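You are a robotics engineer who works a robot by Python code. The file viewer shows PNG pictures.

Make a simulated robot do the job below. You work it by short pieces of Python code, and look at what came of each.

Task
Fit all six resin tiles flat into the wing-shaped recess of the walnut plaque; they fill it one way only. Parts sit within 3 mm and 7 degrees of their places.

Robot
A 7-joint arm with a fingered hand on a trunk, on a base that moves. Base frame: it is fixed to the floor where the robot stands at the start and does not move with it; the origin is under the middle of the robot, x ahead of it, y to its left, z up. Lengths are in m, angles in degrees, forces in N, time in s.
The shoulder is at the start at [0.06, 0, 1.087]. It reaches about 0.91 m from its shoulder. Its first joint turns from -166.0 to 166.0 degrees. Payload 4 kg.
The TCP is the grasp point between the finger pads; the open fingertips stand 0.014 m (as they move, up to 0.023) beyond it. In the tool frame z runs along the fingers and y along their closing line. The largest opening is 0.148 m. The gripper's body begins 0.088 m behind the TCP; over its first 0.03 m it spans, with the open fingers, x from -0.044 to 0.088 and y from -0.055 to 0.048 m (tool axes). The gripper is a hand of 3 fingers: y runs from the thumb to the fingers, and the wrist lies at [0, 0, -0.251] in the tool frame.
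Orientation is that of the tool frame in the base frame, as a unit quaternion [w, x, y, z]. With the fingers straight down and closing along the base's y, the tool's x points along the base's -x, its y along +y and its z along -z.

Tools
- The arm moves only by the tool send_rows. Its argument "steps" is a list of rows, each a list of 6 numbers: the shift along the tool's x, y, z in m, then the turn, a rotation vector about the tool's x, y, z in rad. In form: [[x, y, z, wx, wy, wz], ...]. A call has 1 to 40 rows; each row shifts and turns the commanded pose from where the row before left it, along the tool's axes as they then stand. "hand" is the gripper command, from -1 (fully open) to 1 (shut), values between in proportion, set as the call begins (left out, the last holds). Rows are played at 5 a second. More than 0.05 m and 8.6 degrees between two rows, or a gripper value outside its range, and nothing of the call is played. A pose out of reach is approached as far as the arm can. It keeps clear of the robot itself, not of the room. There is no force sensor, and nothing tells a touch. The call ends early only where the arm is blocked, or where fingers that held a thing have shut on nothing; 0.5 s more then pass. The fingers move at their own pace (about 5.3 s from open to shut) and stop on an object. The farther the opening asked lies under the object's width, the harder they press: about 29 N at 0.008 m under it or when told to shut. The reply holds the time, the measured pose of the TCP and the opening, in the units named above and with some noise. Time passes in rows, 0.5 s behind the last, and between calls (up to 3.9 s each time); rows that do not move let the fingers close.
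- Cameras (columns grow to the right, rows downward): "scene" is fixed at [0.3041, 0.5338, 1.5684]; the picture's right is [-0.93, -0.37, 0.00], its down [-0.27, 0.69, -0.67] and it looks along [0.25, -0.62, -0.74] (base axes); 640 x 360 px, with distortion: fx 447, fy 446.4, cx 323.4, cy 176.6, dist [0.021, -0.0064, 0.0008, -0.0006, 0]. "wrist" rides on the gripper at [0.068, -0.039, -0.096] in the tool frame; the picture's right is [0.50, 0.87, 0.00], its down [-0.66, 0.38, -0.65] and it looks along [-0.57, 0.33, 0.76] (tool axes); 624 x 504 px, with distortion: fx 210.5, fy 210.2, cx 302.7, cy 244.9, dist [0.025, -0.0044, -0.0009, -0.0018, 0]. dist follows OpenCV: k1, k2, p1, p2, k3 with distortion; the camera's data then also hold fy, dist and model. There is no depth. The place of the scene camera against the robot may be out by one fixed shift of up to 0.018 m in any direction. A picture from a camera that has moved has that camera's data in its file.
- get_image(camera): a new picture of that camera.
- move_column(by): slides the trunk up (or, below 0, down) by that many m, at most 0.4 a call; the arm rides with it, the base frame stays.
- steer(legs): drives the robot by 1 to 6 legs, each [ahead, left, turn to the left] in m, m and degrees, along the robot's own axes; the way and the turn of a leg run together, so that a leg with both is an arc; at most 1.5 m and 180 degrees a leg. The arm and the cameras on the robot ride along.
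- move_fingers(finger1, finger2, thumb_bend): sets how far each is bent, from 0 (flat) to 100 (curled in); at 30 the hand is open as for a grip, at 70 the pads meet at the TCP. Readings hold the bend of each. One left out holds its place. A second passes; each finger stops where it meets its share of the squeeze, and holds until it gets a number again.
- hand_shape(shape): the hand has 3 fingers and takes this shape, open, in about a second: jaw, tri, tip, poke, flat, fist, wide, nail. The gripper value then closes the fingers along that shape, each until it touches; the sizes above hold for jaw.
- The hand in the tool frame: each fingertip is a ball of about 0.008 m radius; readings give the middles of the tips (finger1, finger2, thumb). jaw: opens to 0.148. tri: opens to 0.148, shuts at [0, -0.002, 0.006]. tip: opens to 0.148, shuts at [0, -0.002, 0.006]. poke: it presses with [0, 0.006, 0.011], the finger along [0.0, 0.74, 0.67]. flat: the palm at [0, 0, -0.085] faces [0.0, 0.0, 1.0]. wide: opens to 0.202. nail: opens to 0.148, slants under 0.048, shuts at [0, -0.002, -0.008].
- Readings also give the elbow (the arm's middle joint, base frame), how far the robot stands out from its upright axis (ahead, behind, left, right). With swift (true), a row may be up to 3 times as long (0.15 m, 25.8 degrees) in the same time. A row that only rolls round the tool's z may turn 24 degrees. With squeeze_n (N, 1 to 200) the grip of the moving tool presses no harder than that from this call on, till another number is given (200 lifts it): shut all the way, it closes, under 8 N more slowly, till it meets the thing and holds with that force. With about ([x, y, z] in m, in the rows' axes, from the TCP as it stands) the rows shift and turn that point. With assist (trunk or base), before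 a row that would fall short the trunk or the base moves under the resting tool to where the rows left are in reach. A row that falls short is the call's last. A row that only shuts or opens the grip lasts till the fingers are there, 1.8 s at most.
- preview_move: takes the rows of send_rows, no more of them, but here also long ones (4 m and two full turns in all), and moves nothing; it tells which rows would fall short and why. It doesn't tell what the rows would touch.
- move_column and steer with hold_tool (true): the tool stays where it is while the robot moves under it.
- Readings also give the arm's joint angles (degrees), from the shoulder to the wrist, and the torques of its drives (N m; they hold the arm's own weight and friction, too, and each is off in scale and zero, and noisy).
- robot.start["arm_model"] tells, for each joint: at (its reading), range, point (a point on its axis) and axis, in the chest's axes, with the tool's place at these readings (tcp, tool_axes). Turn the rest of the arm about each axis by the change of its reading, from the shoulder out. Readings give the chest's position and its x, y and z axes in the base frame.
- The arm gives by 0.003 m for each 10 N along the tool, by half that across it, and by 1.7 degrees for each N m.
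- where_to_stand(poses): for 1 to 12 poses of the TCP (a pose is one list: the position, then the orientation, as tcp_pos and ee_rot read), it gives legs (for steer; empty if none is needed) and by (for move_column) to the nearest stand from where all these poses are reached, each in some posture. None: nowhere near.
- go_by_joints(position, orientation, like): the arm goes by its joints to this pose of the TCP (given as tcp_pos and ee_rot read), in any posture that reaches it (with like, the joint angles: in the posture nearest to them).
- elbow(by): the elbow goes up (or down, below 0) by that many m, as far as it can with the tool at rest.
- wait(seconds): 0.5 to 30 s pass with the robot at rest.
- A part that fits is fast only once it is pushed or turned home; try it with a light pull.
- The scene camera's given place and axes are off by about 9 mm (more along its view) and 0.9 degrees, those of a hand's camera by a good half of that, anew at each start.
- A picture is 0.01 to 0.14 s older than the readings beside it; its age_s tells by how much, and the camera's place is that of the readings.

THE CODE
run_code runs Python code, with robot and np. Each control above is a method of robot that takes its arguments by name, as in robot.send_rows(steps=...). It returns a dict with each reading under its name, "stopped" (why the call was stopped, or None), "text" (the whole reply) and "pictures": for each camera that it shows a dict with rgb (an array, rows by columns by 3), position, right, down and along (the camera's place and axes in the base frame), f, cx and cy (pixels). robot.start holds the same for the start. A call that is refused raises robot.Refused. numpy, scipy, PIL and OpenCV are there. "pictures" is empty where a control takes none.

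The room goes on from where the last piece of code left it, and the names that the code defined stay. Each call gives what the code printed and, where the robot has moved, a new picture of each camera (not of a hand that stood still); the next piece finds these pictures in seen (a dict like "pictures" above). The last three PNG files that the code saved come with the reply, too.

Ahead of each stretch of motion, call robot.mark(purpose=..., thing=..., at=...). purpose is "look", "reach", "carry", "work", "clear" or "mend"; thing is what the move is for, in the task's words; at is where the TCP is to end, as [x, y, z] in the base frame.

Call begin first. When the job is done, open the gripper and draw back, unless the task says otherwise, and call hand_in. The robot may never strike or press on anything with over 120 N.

Request:
begin()

```text
The code runs in /workdir/runs/start0.
clock: 0.0
tcp_pos: [0.2444, -0.2128, 1.1227]
ee_rot: [0.0, 0.0, 1.0, -0.001]
width: 0.1479
shape: jaw
bend: [30.0, 30.0, 30.0]
fingertips: [[0.0702, 0.0419, 0.0058], [-0.0707, 0.0412, 0.0056], [0.0001, -0.0817, 0.0056]]
joint angles: [-10.4, -21.2, -45.8, 118.2, -15.4, 77.4, -120.0]
joint torques: [-0.05, 0.26, 2.15, -4.41, -0.03, 0.03, 0.01]
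elbow: [-0.0303, -0.0461, 1.4097]
trunk travel left (down, up): [-0.522, 0.068]
robot x, y, heading: [-0.0019, 0.0011, 0.2]
stands out: [0.326, 0.285, 0.319, 0.304]
chest position: [0.0012, 0.0006, 1.0873]
chest axes: [[1.0, 0.0, 0.0], [0.0, 1.0, 0.0], [0.0, 0.0, 1.0]]
at 0 s; pictures: scene, wrist
```

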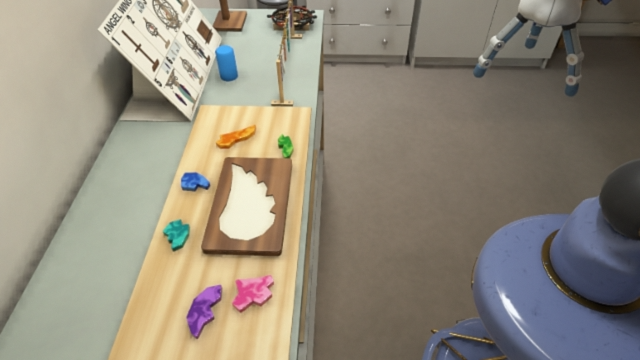

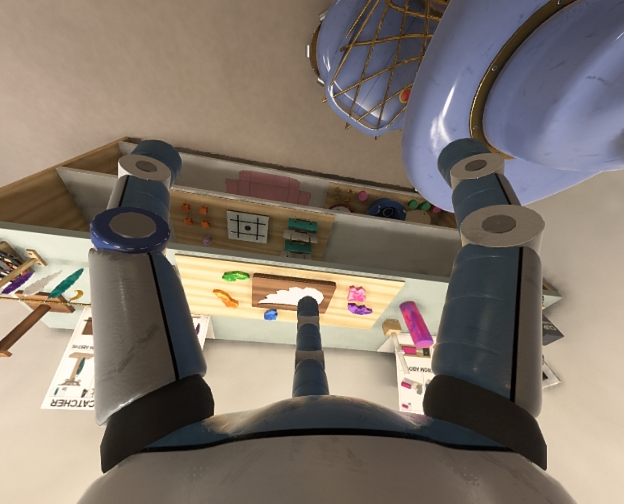

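```python
import cv2, json
from PIL import Image
print({k:(v if k not in('pictures',) else None) for k,v in robot.start.items()})
P=robot.start['pictures']
for k,v in P.items():
    print(k,{a:b for a,b in v.items() if a!='rgb'}, v['rgb'].shape)
im=P['scene']['rgb']
Image.fromarray(im[100:360,130:340]).resize((840,1040),Image.BICUBIC).save('a.png')
im=P['wrist']['rgb']
Image.fromarray(im[240:350,170:410]).resize((1200,550),Image.BICUBIC).save('b.png')
print([m for m in dir(robot) if not m.startswith('_')])
```

```text
{'stopped': None, 'text': 'clock: 0.0\ntcp_pos: [0.2444, -0.2128, 1.1227]\nee_rot: [0.0, 0.0, 1.0, -0.001]\nwidth: 0.1479\nshape: jaw\nbend: [30.0, 30.0, 30.0]\nfingertips: [[0.0702, 0.0419, 0.0058], [-0.0707, 0.0412, 0.0056], [0.0001, -0.0817, 0.0056]]\njoint angles: [-10.4, -21.2, -45.8, 118.2, -15.4, 77.4, -120.0]\njoint torques: [-0.05, 0.26, 2.15, -4.41, -0.03, 0.03, 0.01]\nelbow: [-0.0303, -0.0461, 1.4097]\ntrunk travel left (down, up): [-0.522, 0.068]\nrobot x, y, heading: [-0.0019, 0.0011, 0.2]\nstands out: [0.326, 0.285, 0.319, 0.304]\nchest position: [0.0012, 0.0006, 1.0873]\nchest axes: [[1.0, 0.0, 0.0], [0.0, 1.0, 0.0], [0.0, 0.0, 1.0]]', 'clock': 0.0, 'tcp_pos': [0.2444, -0.2128, 1.1227], 'ee_rot': [0.0, 0.0, 1.0, -0.001], 'width': 0.1479, 'shape': 'jaw', 'bend': [30.0, 30.0, 30.0], 'fingertips': [[0.0702, 0.0419, 0.0058], [-0.0707, 0.0412, 0.0056], [0.0001, -0.0817, 0.0056]], 'joint angles': [-10.4, -21.2, -45.8, 118.2, -15.4, 77.4, -120.0], 'joint torques': [-0.05, 0.26, 2.15, -4.41, -0.03, 0.03, 0.01], 'elbow': [-0.0303, -0.0461, 1.4097], 'trunk travel left (down, up)': [-0.522, 0.068], 'robot x, y, heading': [-0.0019, 0.0011, 0.2], 'stands out': [0.326, 0.285, 0.319, 0.304], 'chest position': [0.0012, 0.0006, 1.0873], 'chest axes': [[1.0,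 0.0, 0.0], [0.0, 1.0, 0.0], [0.0, 0.0, 1.0]], 'pictures': None, 'arm_model': {'at': [-10.42, -21.21, -45.83, 118.19, -15.41, 77.39, -119.95], 'range': [[-164.0, 164.0], [-84.0, 118.0], [-147.0, 147.0], [2.0, 147.0], [-164.0, 164.0], [-115.0, 115.0], [-172.0, 172.0]], 'point': [[0.06, 0.0, -0.1617], [0.06, 0.0, 0.0002], [0.0241, -0.0066, 0.0943], [-0.0316, -0.0435, 0.3232], [0.0577, -0.1062, 0.335], [0.2436, -0.2133, 0.287], [0.2436, -0.2133, 0.217]], 'axis': [[0.0, 0.0, -1.0], [-0.1809, 0.9835, 0.0], [-0.3557, -0.0655, 0.9323], [0.5316, 0.8063, 0.2594], [0.8455, -0.4873, -0.2183], [0.4993, 0.8664, 0.0001], [0.0, 0.0001, -1.0]], 'slides': [False, False, False, False, False, False, False], 'tcp': [0.2436, -0.2133, 0.0363], 'tool_axes': [[-1.0, 0.0001, 0.0], [0.0001, 1.0, 0.0001], [0.0, 0.0001, -1.0]]}}
scene {'position': array([0.3041, 0.5338, 1.5684]), 'right': array([-0.9306, -0.366 ,  0.    ]), 'down': array([-0.2713,  0.6899, -0.6712]), 'along': array([ 0.2456, -0.6246, -0.7413]), 'f': 447.0, 'cx': 323.4, 'cy': 176.6, 'fy': 446.4, 'dist': array([ 0.021 , -0.0064,  0.0008, -0.0006,  0.    ]), 'model': 'radial', 'age_s': 0.109} (360, 640, 3)
wrist {'position': array([ 0.1765, -0.2541,  1.22  ]), 'right': array([-5.002e-01,  8.659e-01, -4.000e-04]), 'down': array([0.6544, 0.3784, 0.6547]), 'along': array([ 0.5671,  0.3272, -0.7559]), 'f': 210.5, 'cx': 302.7, 'cy': 244.9, 'fy': 210.2, 'dist': array([ 0.025 , -0.0044, -0.0009, -0.0018,  0.    ]), 'model': 'radial', 'age_s': 0.035} (504, 624, 3)
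['Refused', 'start']
at 0 s; pictures: a.png, b.png
```

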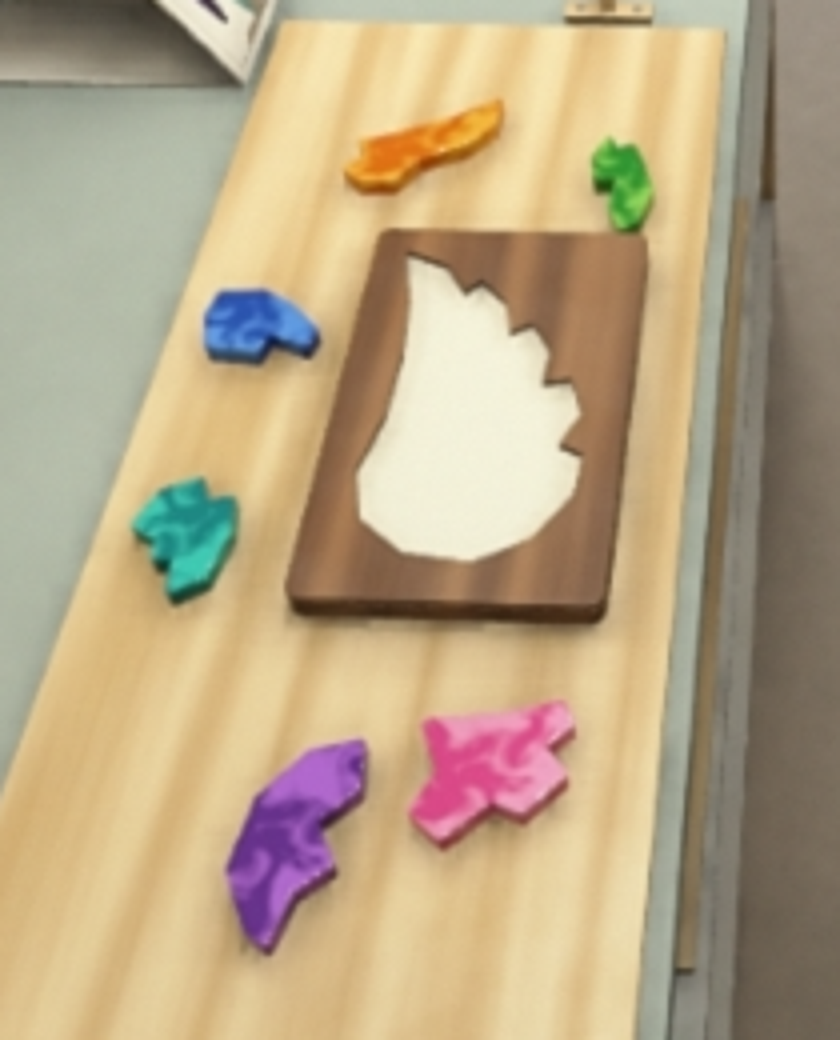

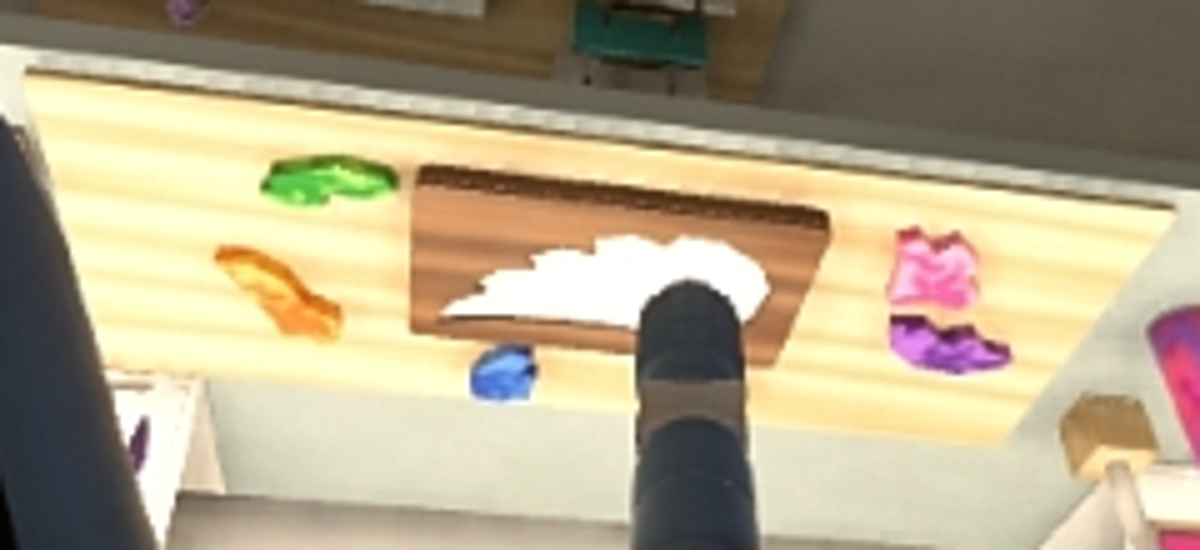

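```python
from scipy.spatial.transform import Rotation as Rot
from scipy.optimize import least_squares
def camK(c): return np.array([[c['f'],0,c['cx']],[0,c['fy'],c['cy']],[0,0,1.]])
def camR(c):
    R=np.array([c['right'],c['down'],c['along']],float).T
    U,_,V=np.linalg.svd(R); return U@V
def rays(c,uv):
    uv=np.asarray(uv,float).reshape(-1,1,2)
    n=cv2.undistortPointsIter(uv,camK(c),np.asarray(c['dist'],float),None,None,(3,50,1e-10)).reshape(-1,2)
    d=np.c_[n,np.ones(len(n))]@camR(c).T
    return d/np.linalg.norm(d,axis=1,keepdims=True)
def proj(c,X):
    X=np.asarray(X,float).reshape(-1,3)
    q=(X-c['position'])@camR(c)
    x=q[:,0]/q[:,2];y=q[:,1]/q[:,2];k1,k2,p1,p2,k3=c['dist']
    r=x*x+y*y;s=1+k1*r+k2*r*r+k3*r**3
    xd=x*s+2*p1*x*y+p2*(r+2*x*x);yd=y*s+p1*(r+2*y*y)+2*p2*x*y
    return np.c_[c['f']*xd+c['cx'],c['fy']*yd+c['cy']]
def onz(c,uv,z):
    d=rays(c,uv);t=(z-c['position'][2])/d[:,2]
    return c['position']+d*t[:,None]
def tri(cs,uvs):
    A=np.zeros((3,3));b=np.zeros(3);L=[]
    for c,uv in zip(cs,uvs):
        d=rays(c,uv)[0];M=np.eye(3)-np.outer(d,d);A+=M;b+=M@c['position'];L.append((M,c['position']))
    X=np.linalg.solve(A,b)
    return X,[np.linalg.norm(M@(X-p)) for M,p in L]
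def grab(cam,n=8):
    L=[robot.get_image(camera=cam)['pictures'][cam] for _ in range(n)]
    c=dict(L[-1]);c['rgb']=np.mean([l['rgb'].astype(np.float32) for l in L],0)
    for k in('position','right','down','along'): c[k]=np.mean([l[k] for l in L],0)
    c['sd']=np.std([l['rgb'].astype(np.float32) for l in L],0).mean(); c['psd']=np.std([l['position'] for l in L],0)
    return c
def u8(a): return np.clip(a,0,255).astype(np.uint8)
S0=grab('scene',12);W0=grab('wrist',12)
print(S0['sd'],W0['sd'],W0['psd'])
s=lambda x,y:((x+.5)/4-.5+130,(y+.5)/4-.5+100)
w=lambda x,y:((x+.5)/5-.5+170,(y+.5)/5-.5+240)
for nm,a,b in [('board near right',s(724,31),w(26,72)),('plq near right',s(648,233),w(418,183)),('plq near left',s(607,603),w(830,232)),('plq far left',s(286,596),w(778,366)),('plq far right',s(381,229),w(411,331)),('tip',s(408,254),w(440,316)),('blue',s(250,320),w(502,375)),('pink',s(490,765),w(935,275))]:
    print(nm,*tri([S0,W0],[a,b]))
r=robot.get_image(camera='scene');print(r['text'])
```

```text
0.71708304 5.105917 [2.77555756e-17 5.55111512e-17 2.22044605e-16]
board near right [ 0.69317842 -0.35359561  0.79218521] [np.float64(0.007111666069157473), np.float64(0.007111666069157568)]
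plq near right [ 0.65402034 -0.1401876   0.80981225] [np.float64(0.0066090405644977784), np.float64(0.006609040564497993)]
plq near left [0.57202848 0.10046822 0.80449235] [np.float64(0.009912815756660533), np.float64(0.009912815756660639)]
plq far left [0.72006316 0.1577665  0.80475867] [np.float64(0.005906210386010965), np.float64(0.005906210386010952)]
plq far right [ 0.80520974 -0.08701571  0.80688322] [np.float64(0.006090253745803555), np.float64(0.006090253745803647)]
tip [ 0.78105839 -0.07591813  0.80523913] [np.float64(0.006235392247031025), np.float64(0.006235392247030997)]
blue [ 0.84576509 -0.00301584  0.79477577] [np.float64(0.005524551243362274), np.float64(0.005524551243362096)]
pink [0.58760859 0.19787    0.79312083] [np.float64(0.008127036294229329), np.float64(0.008127036294229258)]
taken
at 0 s; pictures: none, as the robot has not moved
```

```python
def ortho(c,z,x0,x1,y0,y1,res=0.0005,interp=cv2.INTER_CUBIC):
    # picture: up = +x, left = +y
    xs=np.arange(x1,x0,-res);ys=np.arange(y1,y0,-res)
    X,Y=np.meshgrid(xs,ys,indexing='ij')
    Pw=np.c_[X.ravel(),Y.ravel(),np.full(X.size,z)]
    uv=proj(c,Pw)
    q=(Pw-c['position'])@camR(c)
    bad=(q[:,2]<=0)|((q[:,0]**2+q[:,1]**2)>(2.1*q[:,2])**2)
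    uv[bad]=-10
    uv=uv.astype(np.float32).reshape(*X.shape,2)
    return cv2.remap(c['rgb'].astype(np.float32),uv[...,0],uv[...,1],interp)
Image.fromarray(u8(ortho(S0,0.80,0.48,0.95,-0.32,0.33,0.0005))).save('a.png')
Image.fromarray(u8(ortho(S0,0.79,0.0,1.2,-0.8,0.5,0.00125))).save('b.png')
Image.fromarray(u8(W0['rgb'])).resize((1248,1008),Image.BICUBIC).save('c.png')
```

```text
at 0 s; pictures: a.png, b.png, c.png
```

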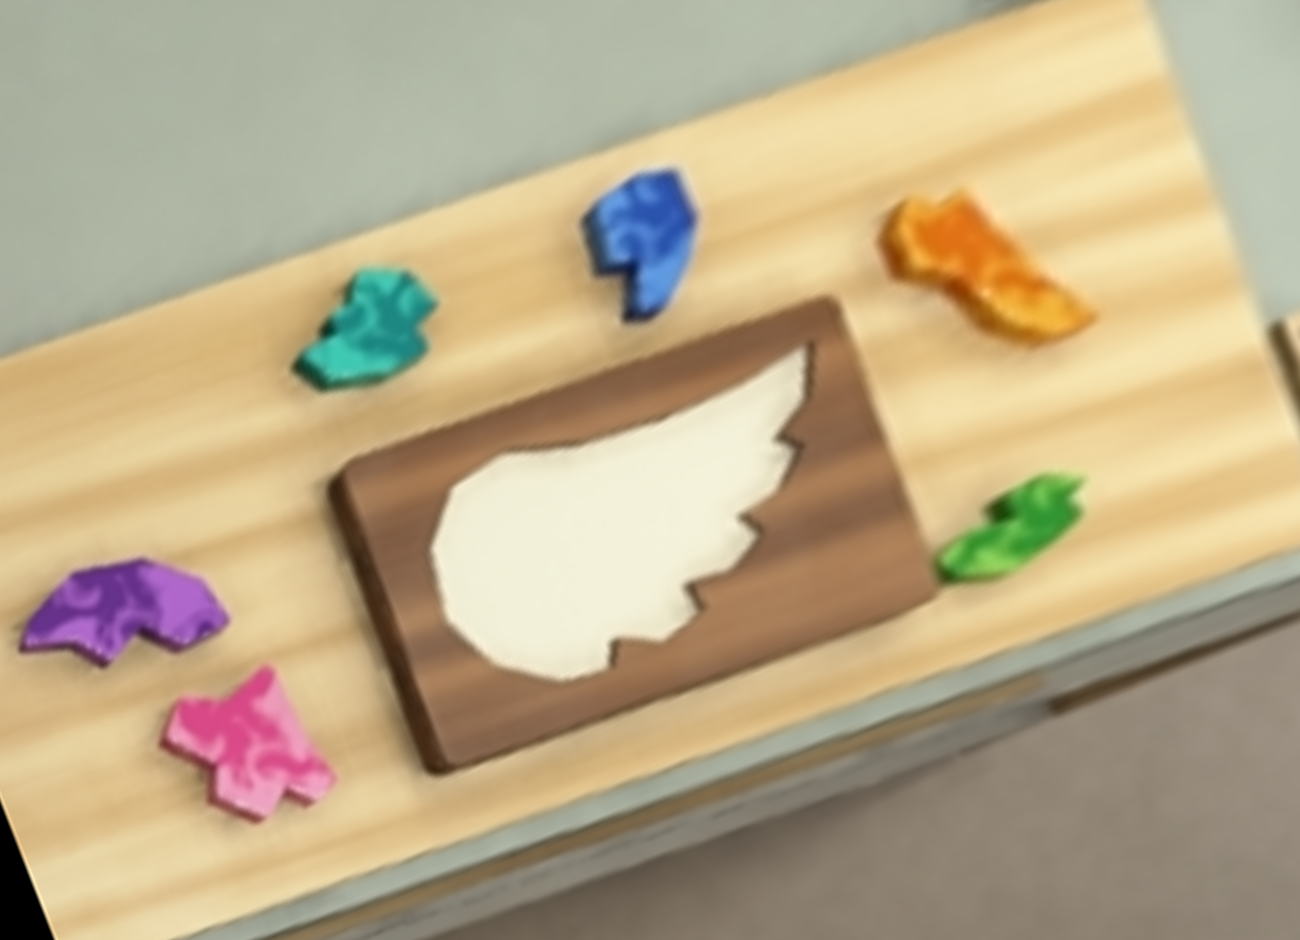

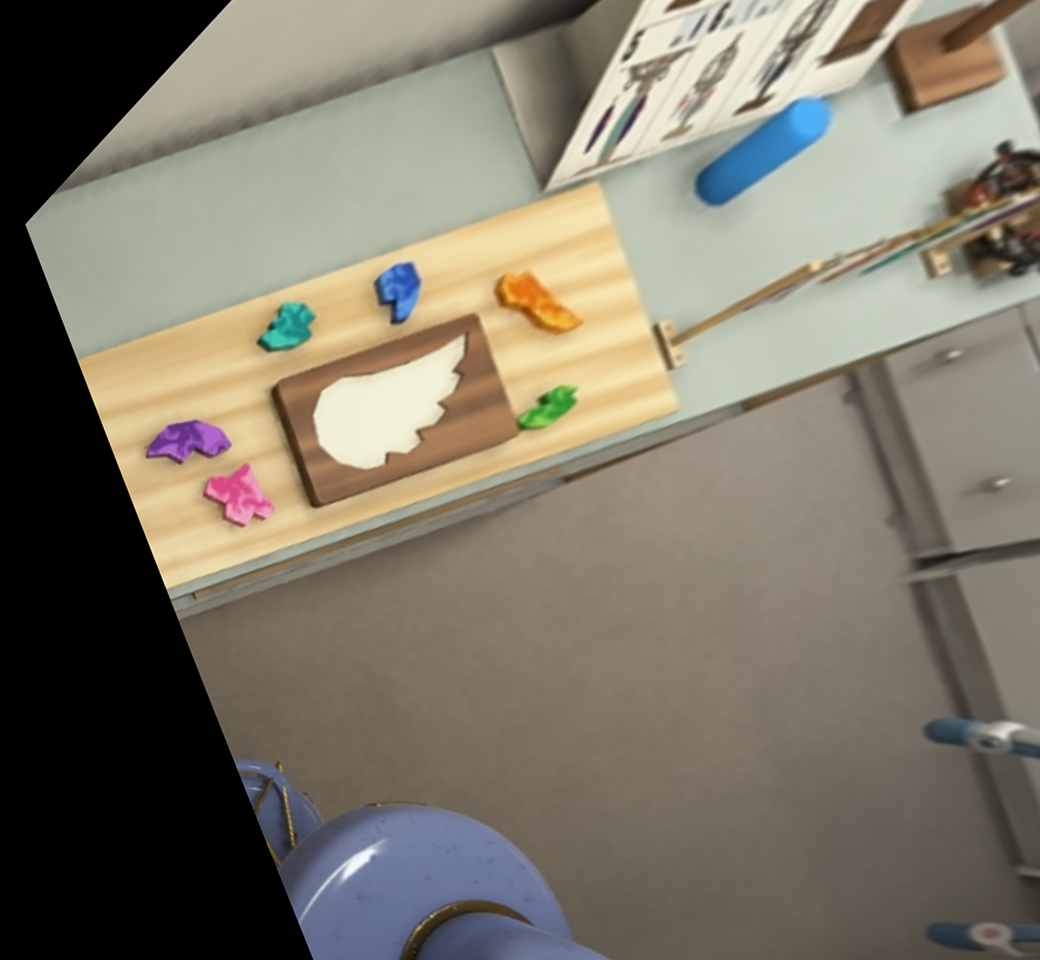

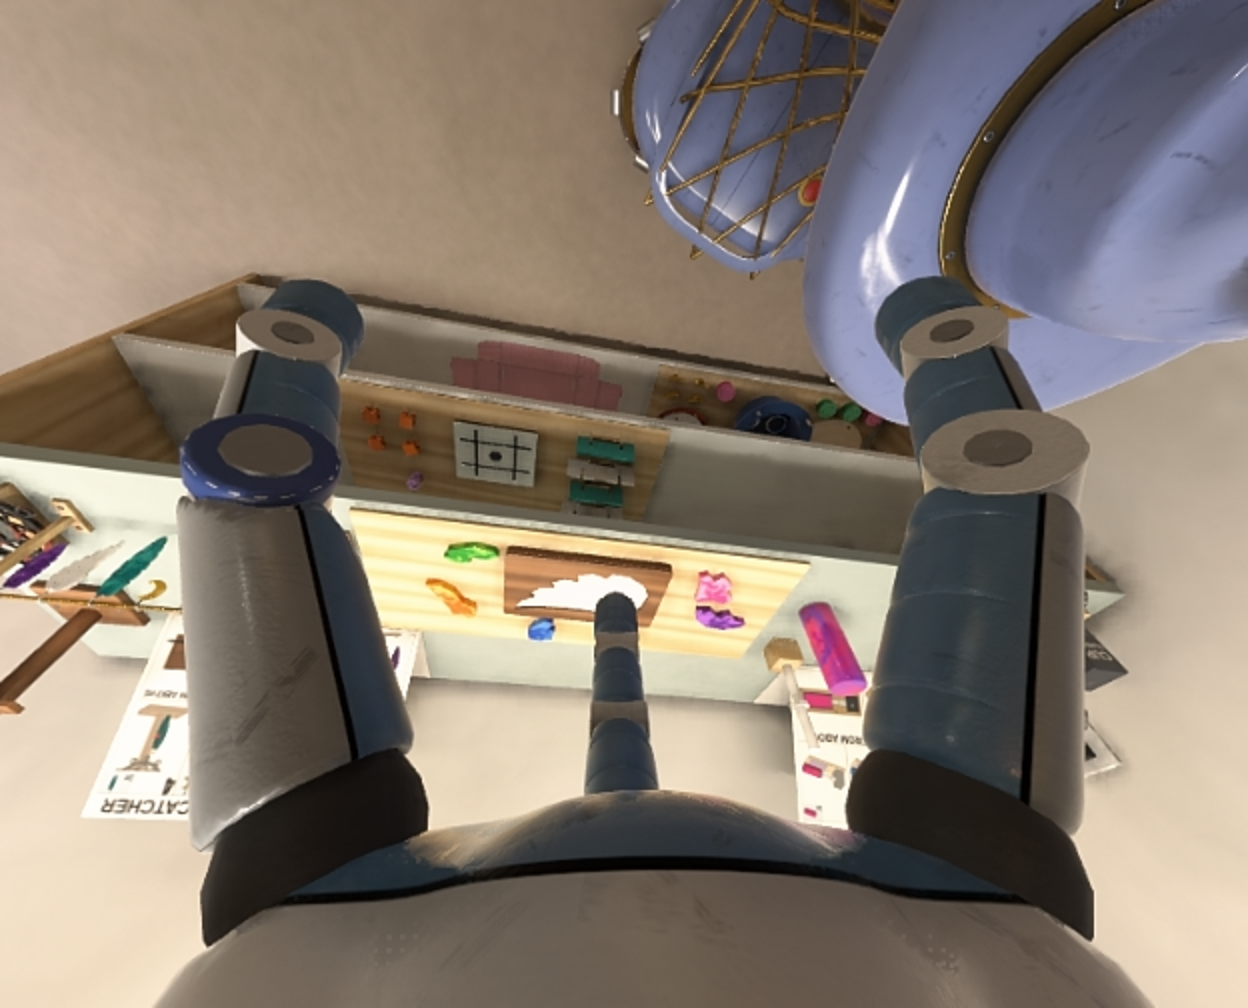

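```python
cen={'purple':(0.65,0.265),'pink':(0.582,0.203),'teal':(0.79,0.143),'blue':(0.833,0.006),'orange':(0.82,-0.168),'green':(0.69,-0.18)}
def grid(img,step,col=(0,0,0)):
    o=img.copy()
    for i in range(0,img.shape[0],step):
        cv2.line(o,(0,i),(img.shape[1],i),col,1)
    for i in range(0,img.shape[1],step):
        cv2.line(o,(i,0),(i,img.shape[0]),col,1)
    return cv2.addWeighted(o,.15,img,.85,0)
T=[]
for k,(x,y) in cen.items():
    T.append(u8(ortho(S0,0.797,x-.0625,x+.0625,y-.0625,y+.0625,0.00025,cv2.INTER_LANCZOS4))[:500,:500])
Image.fromarray(np.vstack([np.hstack(T[:3]),np.hstack(T[3:])])).save('a.png')
Image.fromarray(u8(ortho(S0,0.805,0.57,0.82,-0.11,0.14,0.00025,cv2.INTER_LANCZOS4))).save('b.png')
```

```text
at 0 s; pictures: a.png, b.png
```

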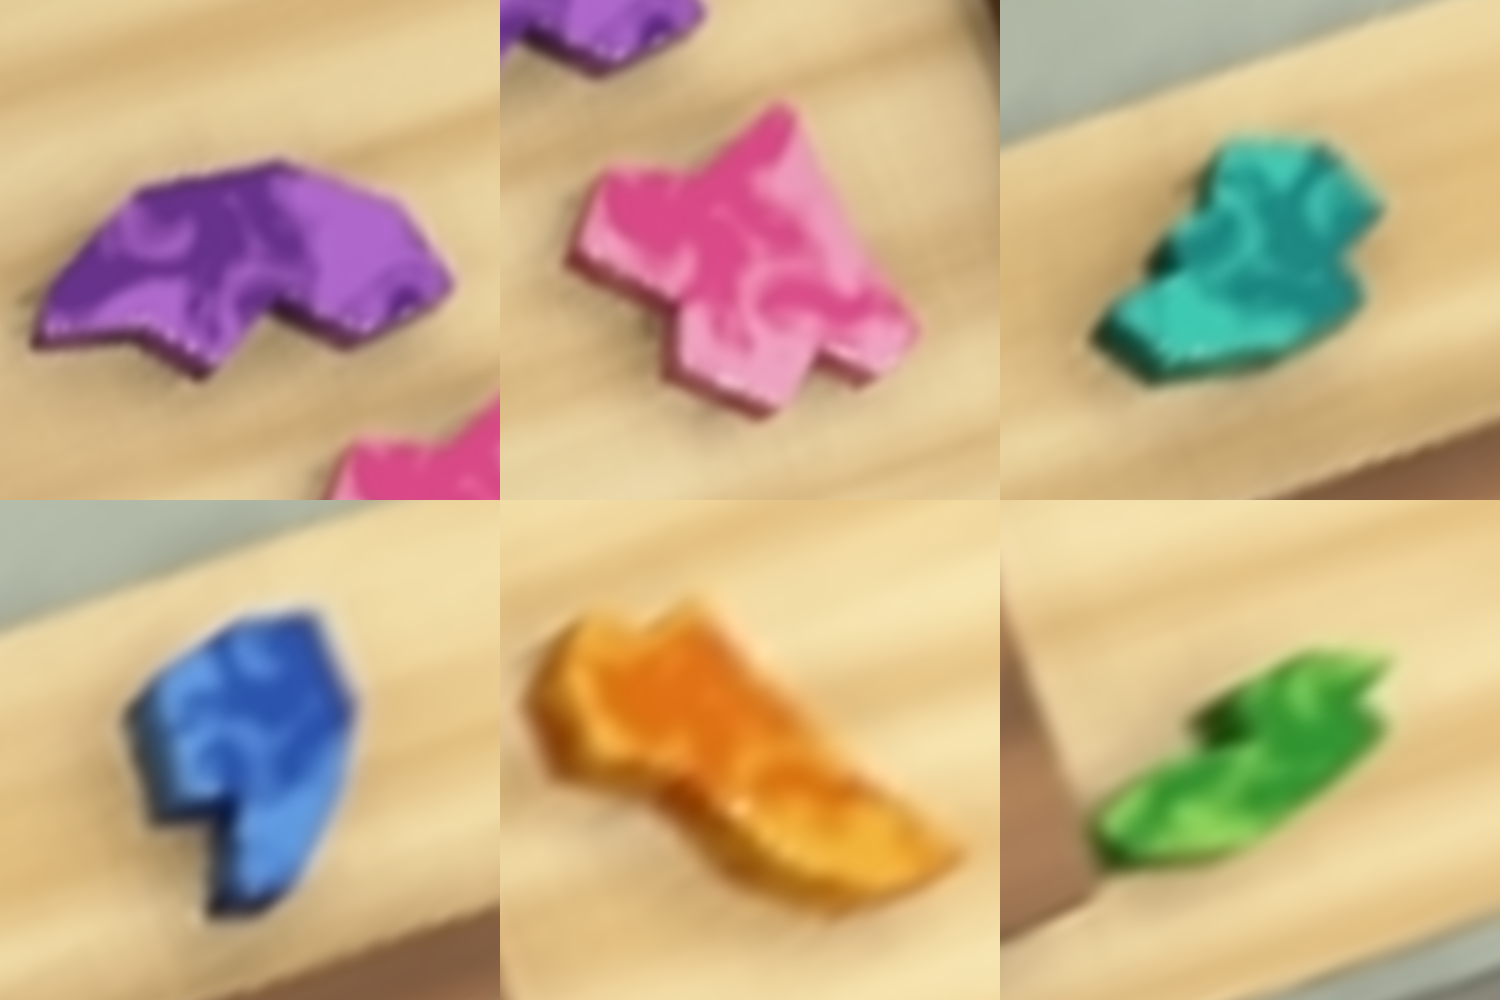

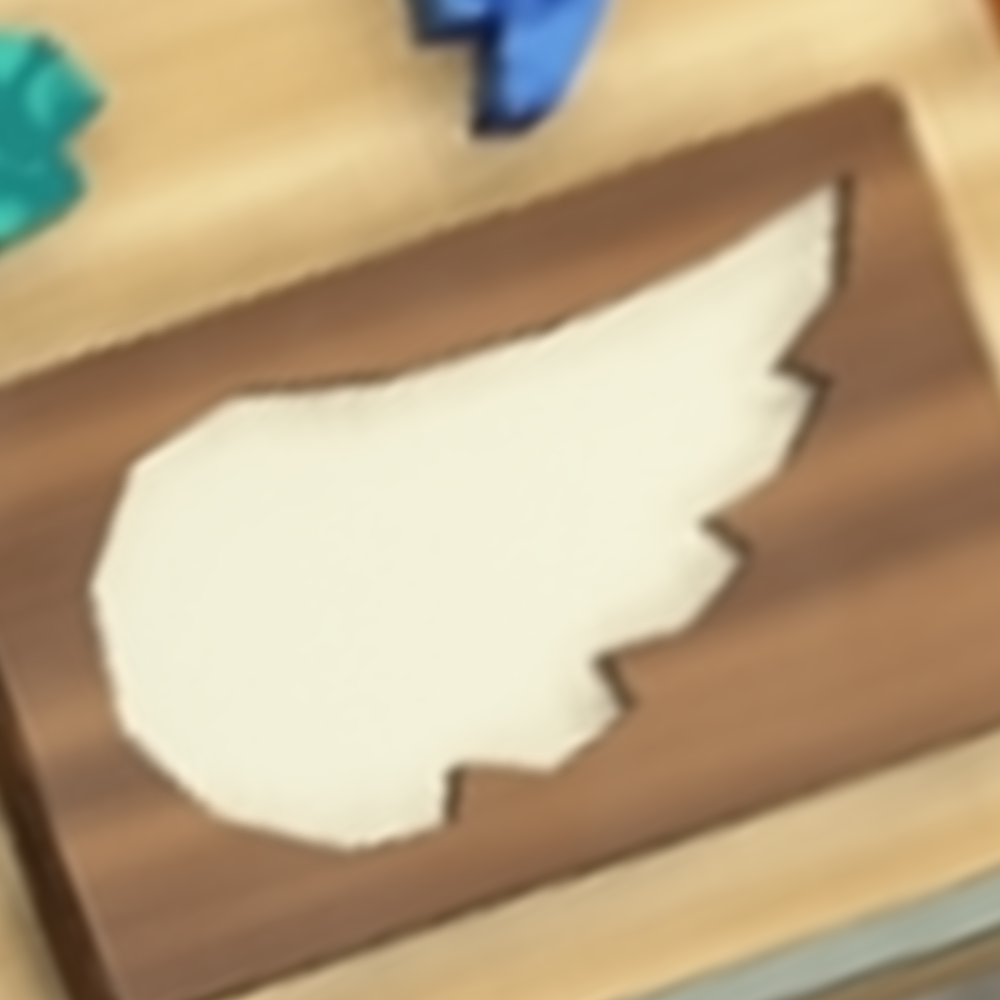

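```python
pv={'purple':[(38,325),(60,265),(135,190),(278,158),(400,200),(455,283),(355,335),(275,290),(208,362),(140,322)],
'pink':[(605,168),(695,172),(775,100),(793,105),(860,260),(922,325),(875,370),(820,338),(775,402),(680,365),(688,295),(578,245)],
'teal':[(1228,138),(1325,142),(1385,207),(1345,255),(1367,297),(1280,350),(1172,367),(1112,315),(1178,275),(1168,245),(1205,205)],
'blue':[(240,618),(315,608),(357,705),(335,800),(290,895),(237,900),(243,785),(178,805),(152,695)],
'orange':[(590,612),(645,632),(695,597),(745,665),(850,770),(965,850),(860,895),(765,850),(705,770),(590,755),(560,680)],
'green':[(1310,650),(1395,655),(1358,700),(1388,730),(1310,795),(1240,845),(1135,850),(1105,810),(1160,760),(1250,735),(1230,695)]}
poly0={}
for k,v in pv.items():
    v=np.array(v,float)%500
    poly0[k]=np.c_[cen[k][0]+.0625-v[:,1]*.00025,cen[k][1]+.0625-v[:,0]*.00025]
v=np.array([(235,388),(385,375),(550,322),(710,250),(853,172),(843,285),(795,358),(833,378),(785,468),(720,515),(752,548),(690,628),(615,652),(637,703),(553,772),(465,765),(458,820),(348,852),(220,820),(122,728),(90,585),(130,465)],float)
wing0=np.c_[.82-v[:,1]*.00025,.14-v[:,0]*.00025]
def area(p): return 0.5*np.sum(p[:,0]*np.roll(p[:,1],-1)-p[:,1]*np.roll(p[:,0],-1))
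def centroid(p):
    q=np.roll(p,-1,0);c=p[:,0]*q[:,1]-p[:,1]*q[:,0];return ((p+q)*c[:,None]).sum(0)/(3*c.sum())
def R2(a): return np.array([[np.cos(a),-np.sin(a)],[np.sin(a),np.cos(a)]])
print({k:round(area(p)*1e6) for k,p in poly0.items()},sum(area(p) for p in poly0.values())*1e6,area(wing0)*1e6)
COL={'purple':(150,70,200),'pink':(240,90,150),'teal':(30,170,150),'blue':(50,100,210),'orange':(240,140,20),'green':(70,180,50)}
res=0.001
def rast(p,x1,y1,n,res):
    m=np.zeros((n,n),np.uint8);q=np.c_[(y1-p[:,1])/res,(x1-p[:,0])/res]
    cv2.fillPoly(m,[np.round(q*16).astype(np.int32)],1,shift=4);return m
Wm=rast(wing0,.88,.2,380,res)
angs=np.arange(0,360,3)
TM={}
for k,p in poly0.items():
    c=centroid(p);L=[]
    for a in angs:
        m=rast((p-c)@R2(np.radians(a)).T,.07,.07,141,res)
        inner=cv2.erode(m,np.ones((3,3),np.uint8));ring=cv2.dilate(m,cv2.getStructuringElement(cv2.MORPH_ELLIPSE,(7,7)))-m
        L.append((m,(ring-3.0*inner).astype(np.float32)))
    TM[k]=L
def cands(occ,k,n=3):
    out=[]
    for i,a in enumerate(angs):
        r=cv2.matchTemplate(occ,TM[k][i][1],cv2.TM_CCORR);_,mx,_,l=cv2.minMaxLoc(r);out.append((mx,i,l))
    out.sort(reverse=True);res_=[]
    for o in out:
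        if all(abs((o[1]-q[1]+60)%120-60)>4 or np.hypot(o[2][0]-q[2][0],o[2][1]-q[2][1])>10 for q in res_): res_.append(o)
        if len(res_)==n:break
    return res_
import time;t0=time.time()
beam=[(0,(1-Wm).astype(np.float32),{})]
for d in range(6):
    nb=[]
    for sc,occ,pl in beam:
        for k in poly0:
            if k in pl: continue
            for mx,i,l in cands(occ,k,2):
                o=occ.copy();sub=o[l[1]:l[1]+141,l[0]:l[0]+141];np.maximum(sub,TM[k][i][0],out=sub)
                nb.append((sc+mx,o,{**pl,k:(angs[i],l,round(mx))}))
    nb.sort(key=lambda t:-t[0]);beam=[];keys=set()
    for b in nb:
        key=tuple(sorted((k,v[0]//12,v[1][0]//8,v[1][1]//8) for k,v in b[2].items()))
        if key not in keys: keys.add(key);beam.append(b)
        if len(beam)==5:break
print(time.time()-t0)
for b in beam: print(b[0],b[2])
sol0={k:(np.radians(v[0]),np.array([.88-(v[1][1]+70)*res,.2-(v[1][0]+70)*res])) for k,v in beam[0][2].items()}
img=u8(ortho(S0,0.805,0.57,0.82,-0.11,0.14,0.00025)).copy()
for k,(a,c) in sol0.items():
    p=(poly0[k]-centroid(poly0[k]))@R2(a).T+c
    cv2.polylines(img,[np.round(np.c_[(.14-p[:,1]),(.82-p[:,0])]/.00025).astype(np.int32)],True,COL[k],2,cv2.LINE_AA)
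Image.fromarray(img).save('a.png')
```

```text
{'purple': -3153, 'pink': -3249, 'teal': -2331, 'blue': -2316, 'orange': -2997, 'green': -1810} -15856.906250000027 -17689.875
10.503204822540283
2053.9991149902344 {'purple': (np.int64(90), (36, 143), 404), 'pink': (np.int64(72), (80, 109), 363), 'green': (np.int64(204), (166, 116), 293), 'orange': (np.int64(69), (151, 78), 381), 'teal': (np.int64(228), (123, 150), 293), 'blue': (np.int64(159), (83, 174), 320)}
2025.9985656738281 {'purple': (np.int64(90), (36, 143), 404), 'pink': (np.int64(72), (80, 109), 363), 'orange': (np.int64(69), (151, 78), 381), 'teal': (np.int64(231), (121, 151), 283), 'blue': (np.int64(156), (79, 174), 286), 'green': (np.int64(201), (164, 118), 309)}
2021.9998779296875 {'purple': (np.int64(90), (36, 143), 404), 'pink': (np.int64(72), (80, 109), 363), 'green': (np.int64(204), (166, 116), 293), 'orange': (np.int64(69), (151, 78), 381), 'blue': (np.int64(165), (77, 170), 289), 'teal': (np.int64(216), (126, 150), 292)}
2004.0000915527344 {'purple': (np.int64(90), (36, 143), 404), 'pink': (np.int64(72), (80, 109), 363), 'green': (np.int64(204), (166, 116), 293), 'orange': (np.int64(69), (151, 78), 381), 'teal': (np.int64(225), (80, 170), 272), 'blue': (np.int64(168), (123, 153), 291)}
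1991.9978942871094 {'purple': (np.int64(90), (36, 143), 404), 'pink': (np.int64(72), (80, 109), 363), 'orange': (np.int64(69), (151, 78), 381), 'teal': (np.int64(231), (121, 151), 283), 'blue': (np.int64(156), (79, 174), 286), 'green': (np.int64(192), (164, 107), 275)}
at 0 s; pictures: a.png
```

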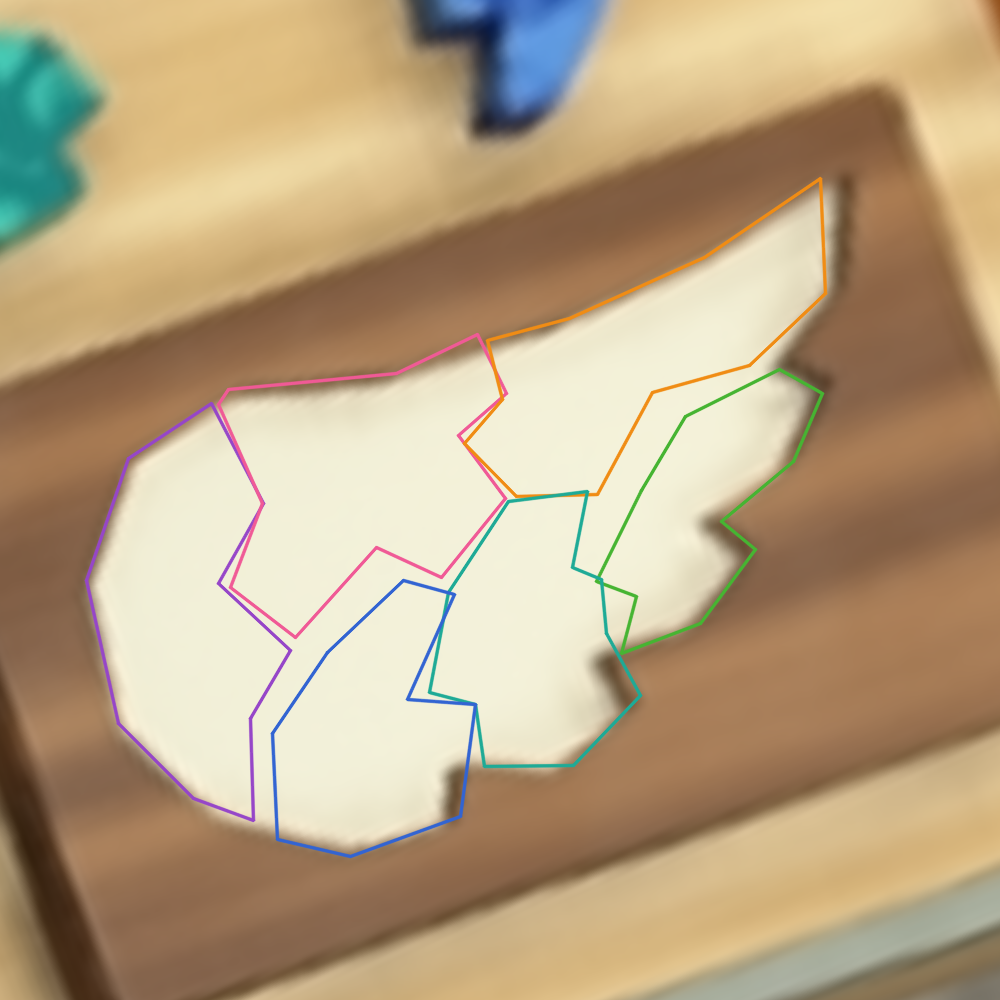

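```python
def ccw(p): return p if area(p)>0 else p[::-1].copy()
def sdist(p,X):
    # signed distance (outside +) and nearest point
    X=np.asarray(X,float).reshape(-1,2);a=p[None];b=np.roll(p,-1,0)[None];x=X[:,None]
    e=b-a;t=np.clip(((x-a)*e).sum(2)/(e*e).sum(2),0,1);q=a+t[...,None]*e
    d=np.linalg.norm(x-q,axis=2);j=d.argmin(1);i=np.arange(len(X))
    cond=((a[...,1]>x[...,1])!=(b[...,1]>x[...,1]))&(x[...,0]<e[...,0]*(x[...,1]-a[...,1])/np.where(e[...,1]==0,1e-12,e[...,1])+a[...,0])
    ins=cond.sum(1)%2==1
    return np.where(ins,-1,1)*d[i,j],q[i,j]
from scipy.ndimage import map_coordinates
def grasps(p,rb=0.0078,span=0.016,top=6,wr=1.5):
    c0=centroid(p);g=np.arange(-.11,.1101,.0005);GX,GY=np.meshgrid(g,g,indexing='ij')
    D=sdist(p-c0,np.c_[GX.ravel(),GY.ravel()])[0].reshape(GX.shape);Dx,Dy=np.gradient(D,.0005)
    f=lambda A,X:map_coordinates(A,[(X[...,0]+.11)/.0005,(X[...,1]+.11)/.0005],order=1,mode='nearest')
    offs=np.arange(-.035,.0351,.0005);rr=np.arange(.085,-.03,-.00025);tab={}
    for a in range(0,360,2):
        u=np.array([np.cos(np.radians(a)),np.sin(np.radians(a))]);v=np.array([-u[1],u[0]])
        X=offs[:,None,None]*v+rr[None,:,None]*u;hit=f(D,X)<rb;j=hit.argmax(1);H=X[np.arange(len(offs)),j]
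        n=np.c_[f(Dx,H),f(Dy,H)];dev=np.degrees(np.arctan2(n@v,n@u));dev[~hit.any(1)]=90
        worst=np.max([np.abs(np.roll(dev,s)) for s in range(-4,5)],0)
        tab[a]=(u,v,rr[j],dev,worst)
    cs=np.arange(-span,span+1e-6,.001);C=np.array(np.meshgrid(cs,cs)).reshape(2,-1).T;out=[]
    for a in range(0,120,2):
        r=[];dv=[];ws=[];U=[]
        for b in (a,a+120,a+240):
            u,v,R,dev,worst=tab[b];j=np.round((C@v+.035)/.0005).astype(int)
            r.append(R[j]-C@u);dv.append(dev[j]);ws.append(worst[j]);U.append(u)
        r=np.array(r).T;dv=np.array(dv).T;ws=np.array(ws).T;U=np.array(U)
        Pc=C[:,None]+(r-rb)[...,None]*U[None]
        cr=lambda a,b:a[:,0]*b[:,1]-a[:,1]*b[:,0]
        w=np.c_[cr(Pc[:,1],Pc[:,2]),cr(Pc[:,2],Pc[:,0]),cr(Pc[:,0],Pc[:,1])];w/=w.sum(1,keepdims=True)+1e-12
        cost=ws.max(1)+.3*np.abs(dv).mean(1)+wr*1000*np.ptp(r,axis=1)+60*(1/3-w.min(1))+100*(r.min(1)<.012)
        i=cost.argmin();out.append(dict(cost=cost[i],a=a,c=C[i]+c0,r=r[i],dev=dv[i],worst=ws[i],w=w[i]))
    out.sort(key=lambda d:d['cost']);o=[]
    for d in out:
        if all(abs((d['a']-e['a']+60)%120-60)>9 for e in o):o.append(d)
    return o[:top]
np.set_printoptions(precision=4,suppress=True,linewidth=170)
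G0={}
img=u8(ortho(S0,0.805,0.57,0.82,-0.11,0.14,0.00025)).copy()
px=lambda p:np.round(np.c_[(.14-p[:,1]),(.82-p[:,0])]/.00025).astype(np.int32)
for k,p in poly0.items():
    G0[k]=grasps(p,top=3);print(k)
    for d in G0[k]: print('  ',round(d['cost']),d['a'],d['c'],(d['r']*1e3).round(1),d['dev'].round(),d['worst'].round(),d['w'].round(2))
    a,c=sol0[k];tf=lambda q:(q-centroid(p))@R2(a).T+c
    cv2.polylines(img,[px(tf(p))],True,COL[k],2,cv2.LINE_AA)
    d=G0[k][0]
    for i in range(3):
        b=np.radians(d['a']+120*i);q=px(tf((d['c']+d['r'][i]*np.array([np.cos(b),np.sin(b)]))[None]))[0]
        cv2.circle(img,tuple(int(v) for v in q),32,COL[k],2,cv2.LINE_AA)
Image.fromarray(img).save('a.png')
def Rdown(yaw): return Rot.from_euler('z',yaw,degrees=True).as_matrix()@np.diag([-1.,1,-1])
def quat(R): q=Rot.from_matrix(R).as_quat();return [q[3],q[0],q[1],q[2]]
def Rq(q): return Rot.from_quat([q[1],q[2],q[3],q[0]]).as_matrix()
poses=[[*cen[k],0.80,*quat(Rdown(0))] for k in cen]+[[*cen[k],0.9,*quat(Rdown(0))] for k in cen]
print(robot.where_to_stand(poses=[[float(x) for x in p] for p in poses])['text'])
e=onz(S0,[s(724,31),s(637,1030)],0.79);print(e,np.degrees(np.arctan2(*(e[0]-e[1])[:2]*[1,-1])))
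```

```text
purple
   55 76 [0.6545 0.2739] [34.  33.5 33.5] [-31.  31.  25.] [31. 31. 25.] [0.09 0.54 0.37]
   55 2 [0.6425 0.2599] [37.7 37.4 35.9] [ 11.  28. -35.] [11. 28. 35.] [0.47 0.38 0.16]
   56 50 [0.6455 0.2709] [37.8 31.7 54.7] [-5.  3. 14.] [13. 18. 14.] [0.33 0.36 0.32]
pink
   30 54 [0.5832 0.2128] [40.4 39.7 40.4] [  1. -15.  -1.] [15. 15.  1.] [0.13 0.38 0.49]
   33 94 [0.5852 0.2098] [43.9 45.1 45.1] [ 4. 21.  9.] [19. 21. 10.] [0.22 0.48 0.31]
   38 80 [0.5782 0.2098] [44.2 44.3 44.3] [ -9.  -6. -27.] [ 9. 21. 27.] [0.21 0.34 0.44]
teal
   27 12 [0.7876 0.1416] [38.8 41.8 37.1] [-4.  7.  0.] [14.  7. 15.] [0.35 0.28 0.37]
   32 92 [0.7916 0.1376] [33.6 31.5 36.4] [ 3. -1.  1.] [16.  1. 16.] [0.41 0.39 0.2 ]
   34 54 [0.7906 0.1326] [33.  33.8 33.1] [17. 15.  1.] [17. 16. 16.] [0.48 0.4  0.12]
blue
   30 0 [0.841  0.0048] [33.2 32.8 33.2] [  8. -17.  17.] [ 8. 17. 17.] [0.2  0.36 0.44]
   31 18 [0.838  0.0068] [32.6 33.1 33.1] [23.  0. -1.] [23. 15.  1.] [0.25 0.3  0.45]
   34 58 [0.831  0.0048] [37.7 42.9 36.6] [-0.  7. -5.] [15.  7. 13.] [0.36 0.19 0.45]
orange
   64 60 [ 0.8356 -0.1494] [35.1 27.2 25.1] [ 6. -7.  6.] [6. 7. 7.] [-0.33  0.78  0.55]
   80 88 [ 0.8166 -0.1554] [35.4 34.2 33.9] [ 24. -53. -13.] [26. 54. 22.] [0.08 0.36 0.56]
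   83 50 [ 0.8356 -0.1494] [36.1 27.2 26.4] [ 7.  3. 25.] [16.  3. 25.] [-0.33  0.69  0.64]
green
   52 40 [ 0.6903 -0.1871] [25.7 33.8 35.5] [-4. 23.  0.] [11. 23. 15.] [0.48 0.38 0.14]
   66 28 [ 0.6843 -0.1841] [29.  30.7 28.4] [  7.  35. -48.] [23. 35. 48.] [0.48 0.24 0.28]
   66 4 [ 0.6863 -0.1771] [26.6 41.2 27.4] [ 25.   3. -24.] [25.  3. 25.] [0.42 0.1  0.48]
legs: [[0.3, -0.075, 0.0]]
by: 0.0
[[ 0.688  -0.3471  0.79  ]
 [ 0.4641  0.2885  0.79  ]] 19.40677338641746
at 0 s; pictures: scene, wrist, a.png
```

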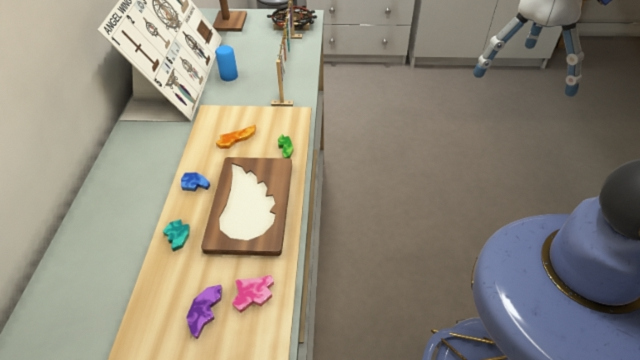

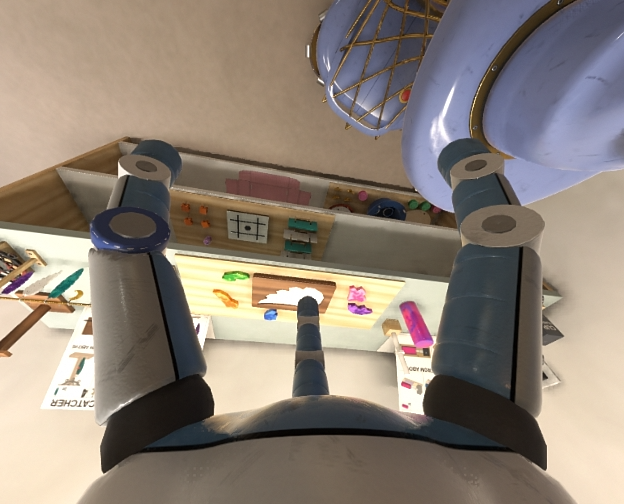

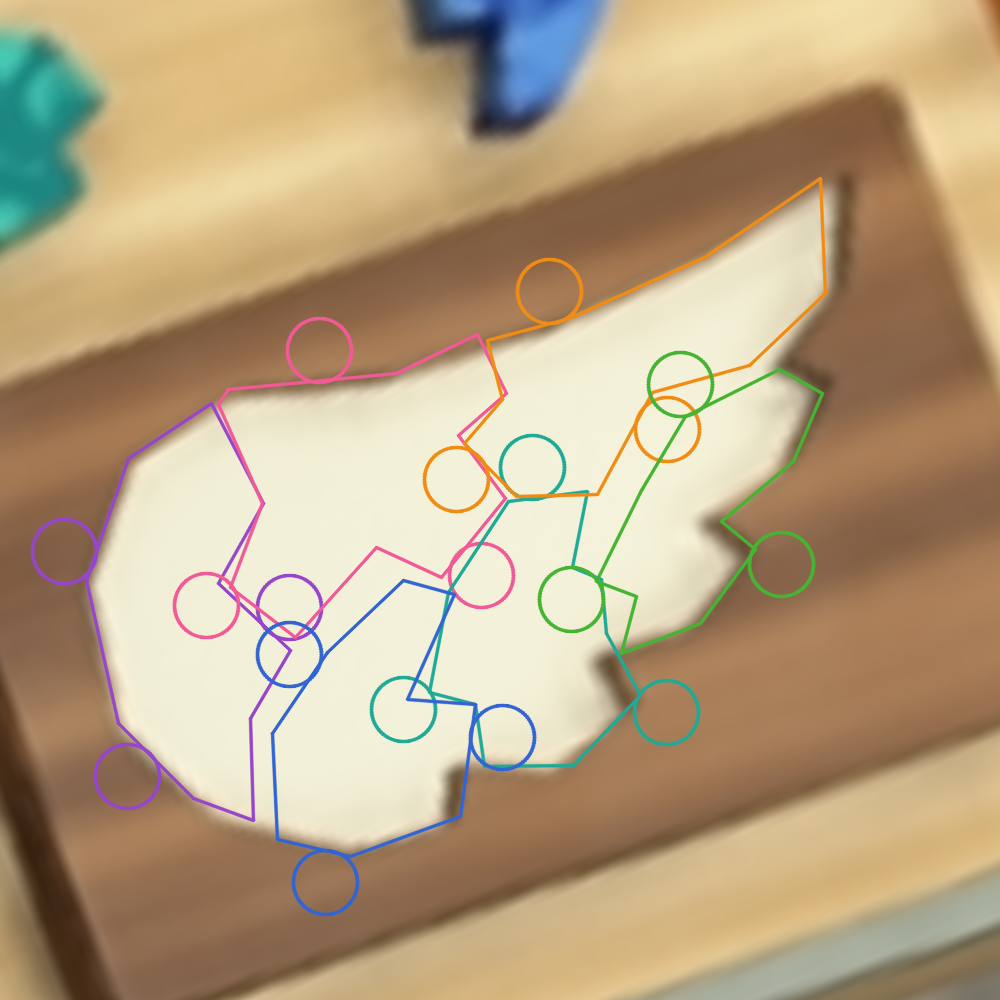

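```python
th=np.radians(19.4);N=np.array([np.cos(th),np.sin(th)]);Lf=np.array([-N[1],N[0]])
tgt=0.165*N-0.2*Lf
V=np.array([[np.sin(th),-(1-np.cos(th))],[1-np.cos(th),np.sin(th)]])/th
al=np.linalg.solve(V,tgt);print(tgt,al)
endp=tgt+0.2436*N-0.2133*Lf
robot.mark(purpose='reach',thing='purple resin tile',at=[float(endp[0]),float(endp[1]),1.123])
r=robot.steer(legs=[[float(al[0]),float(al[1]),19.4]])
print(r['text']);LOG=[('steer',r)]
print({k:{a:b for a,b in v.items() if a in('position','right','down','along')} for k,v in r['pictures'].items()})
```

```text
[ 0.2221 -0.1338] [ 0.1973 -0.1702]
clock: 2.1
tcp_pos: [0.5212, -0.2549, 1.122]
ee_rot: [0.0, -0.168, 0.986, 0.001]
width: 0.1479
shape: jaw
bend: [30.0, 30.0, 30.0]
fingertips: [[0.0702, 0.0419, 0.0058], [-0.0707, 0.0412, 0.0056], [0.0001, -0.0817, 0.0056]]
joint angles: [-10.4, -21.2, -45.8, 118.2, -15.4, 77.4, -120.0]
joint torques: [0.07, 0.19, 1.95, -4.39, 0.03, 0.01, -0.01]
elbow: [0.2032, -0.1881, 1.4096]
trunk travel left (down, up): [-0.522, 0.068]
robot x, y, heading: [0.2194, -0.1334, 19.4]
stands out: [0.326, 0.314, 0.319, 0.316]
chest position: [0.2192, -0.1345, 1.0867]
chest axes: [[0.9433, 0.3321, -0.0001], [-0.3321, 0.9433, 0.0002], [0.0002, -0.0001, 1.0]]
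{}
at 2 s; pictures: scene, wrist
```

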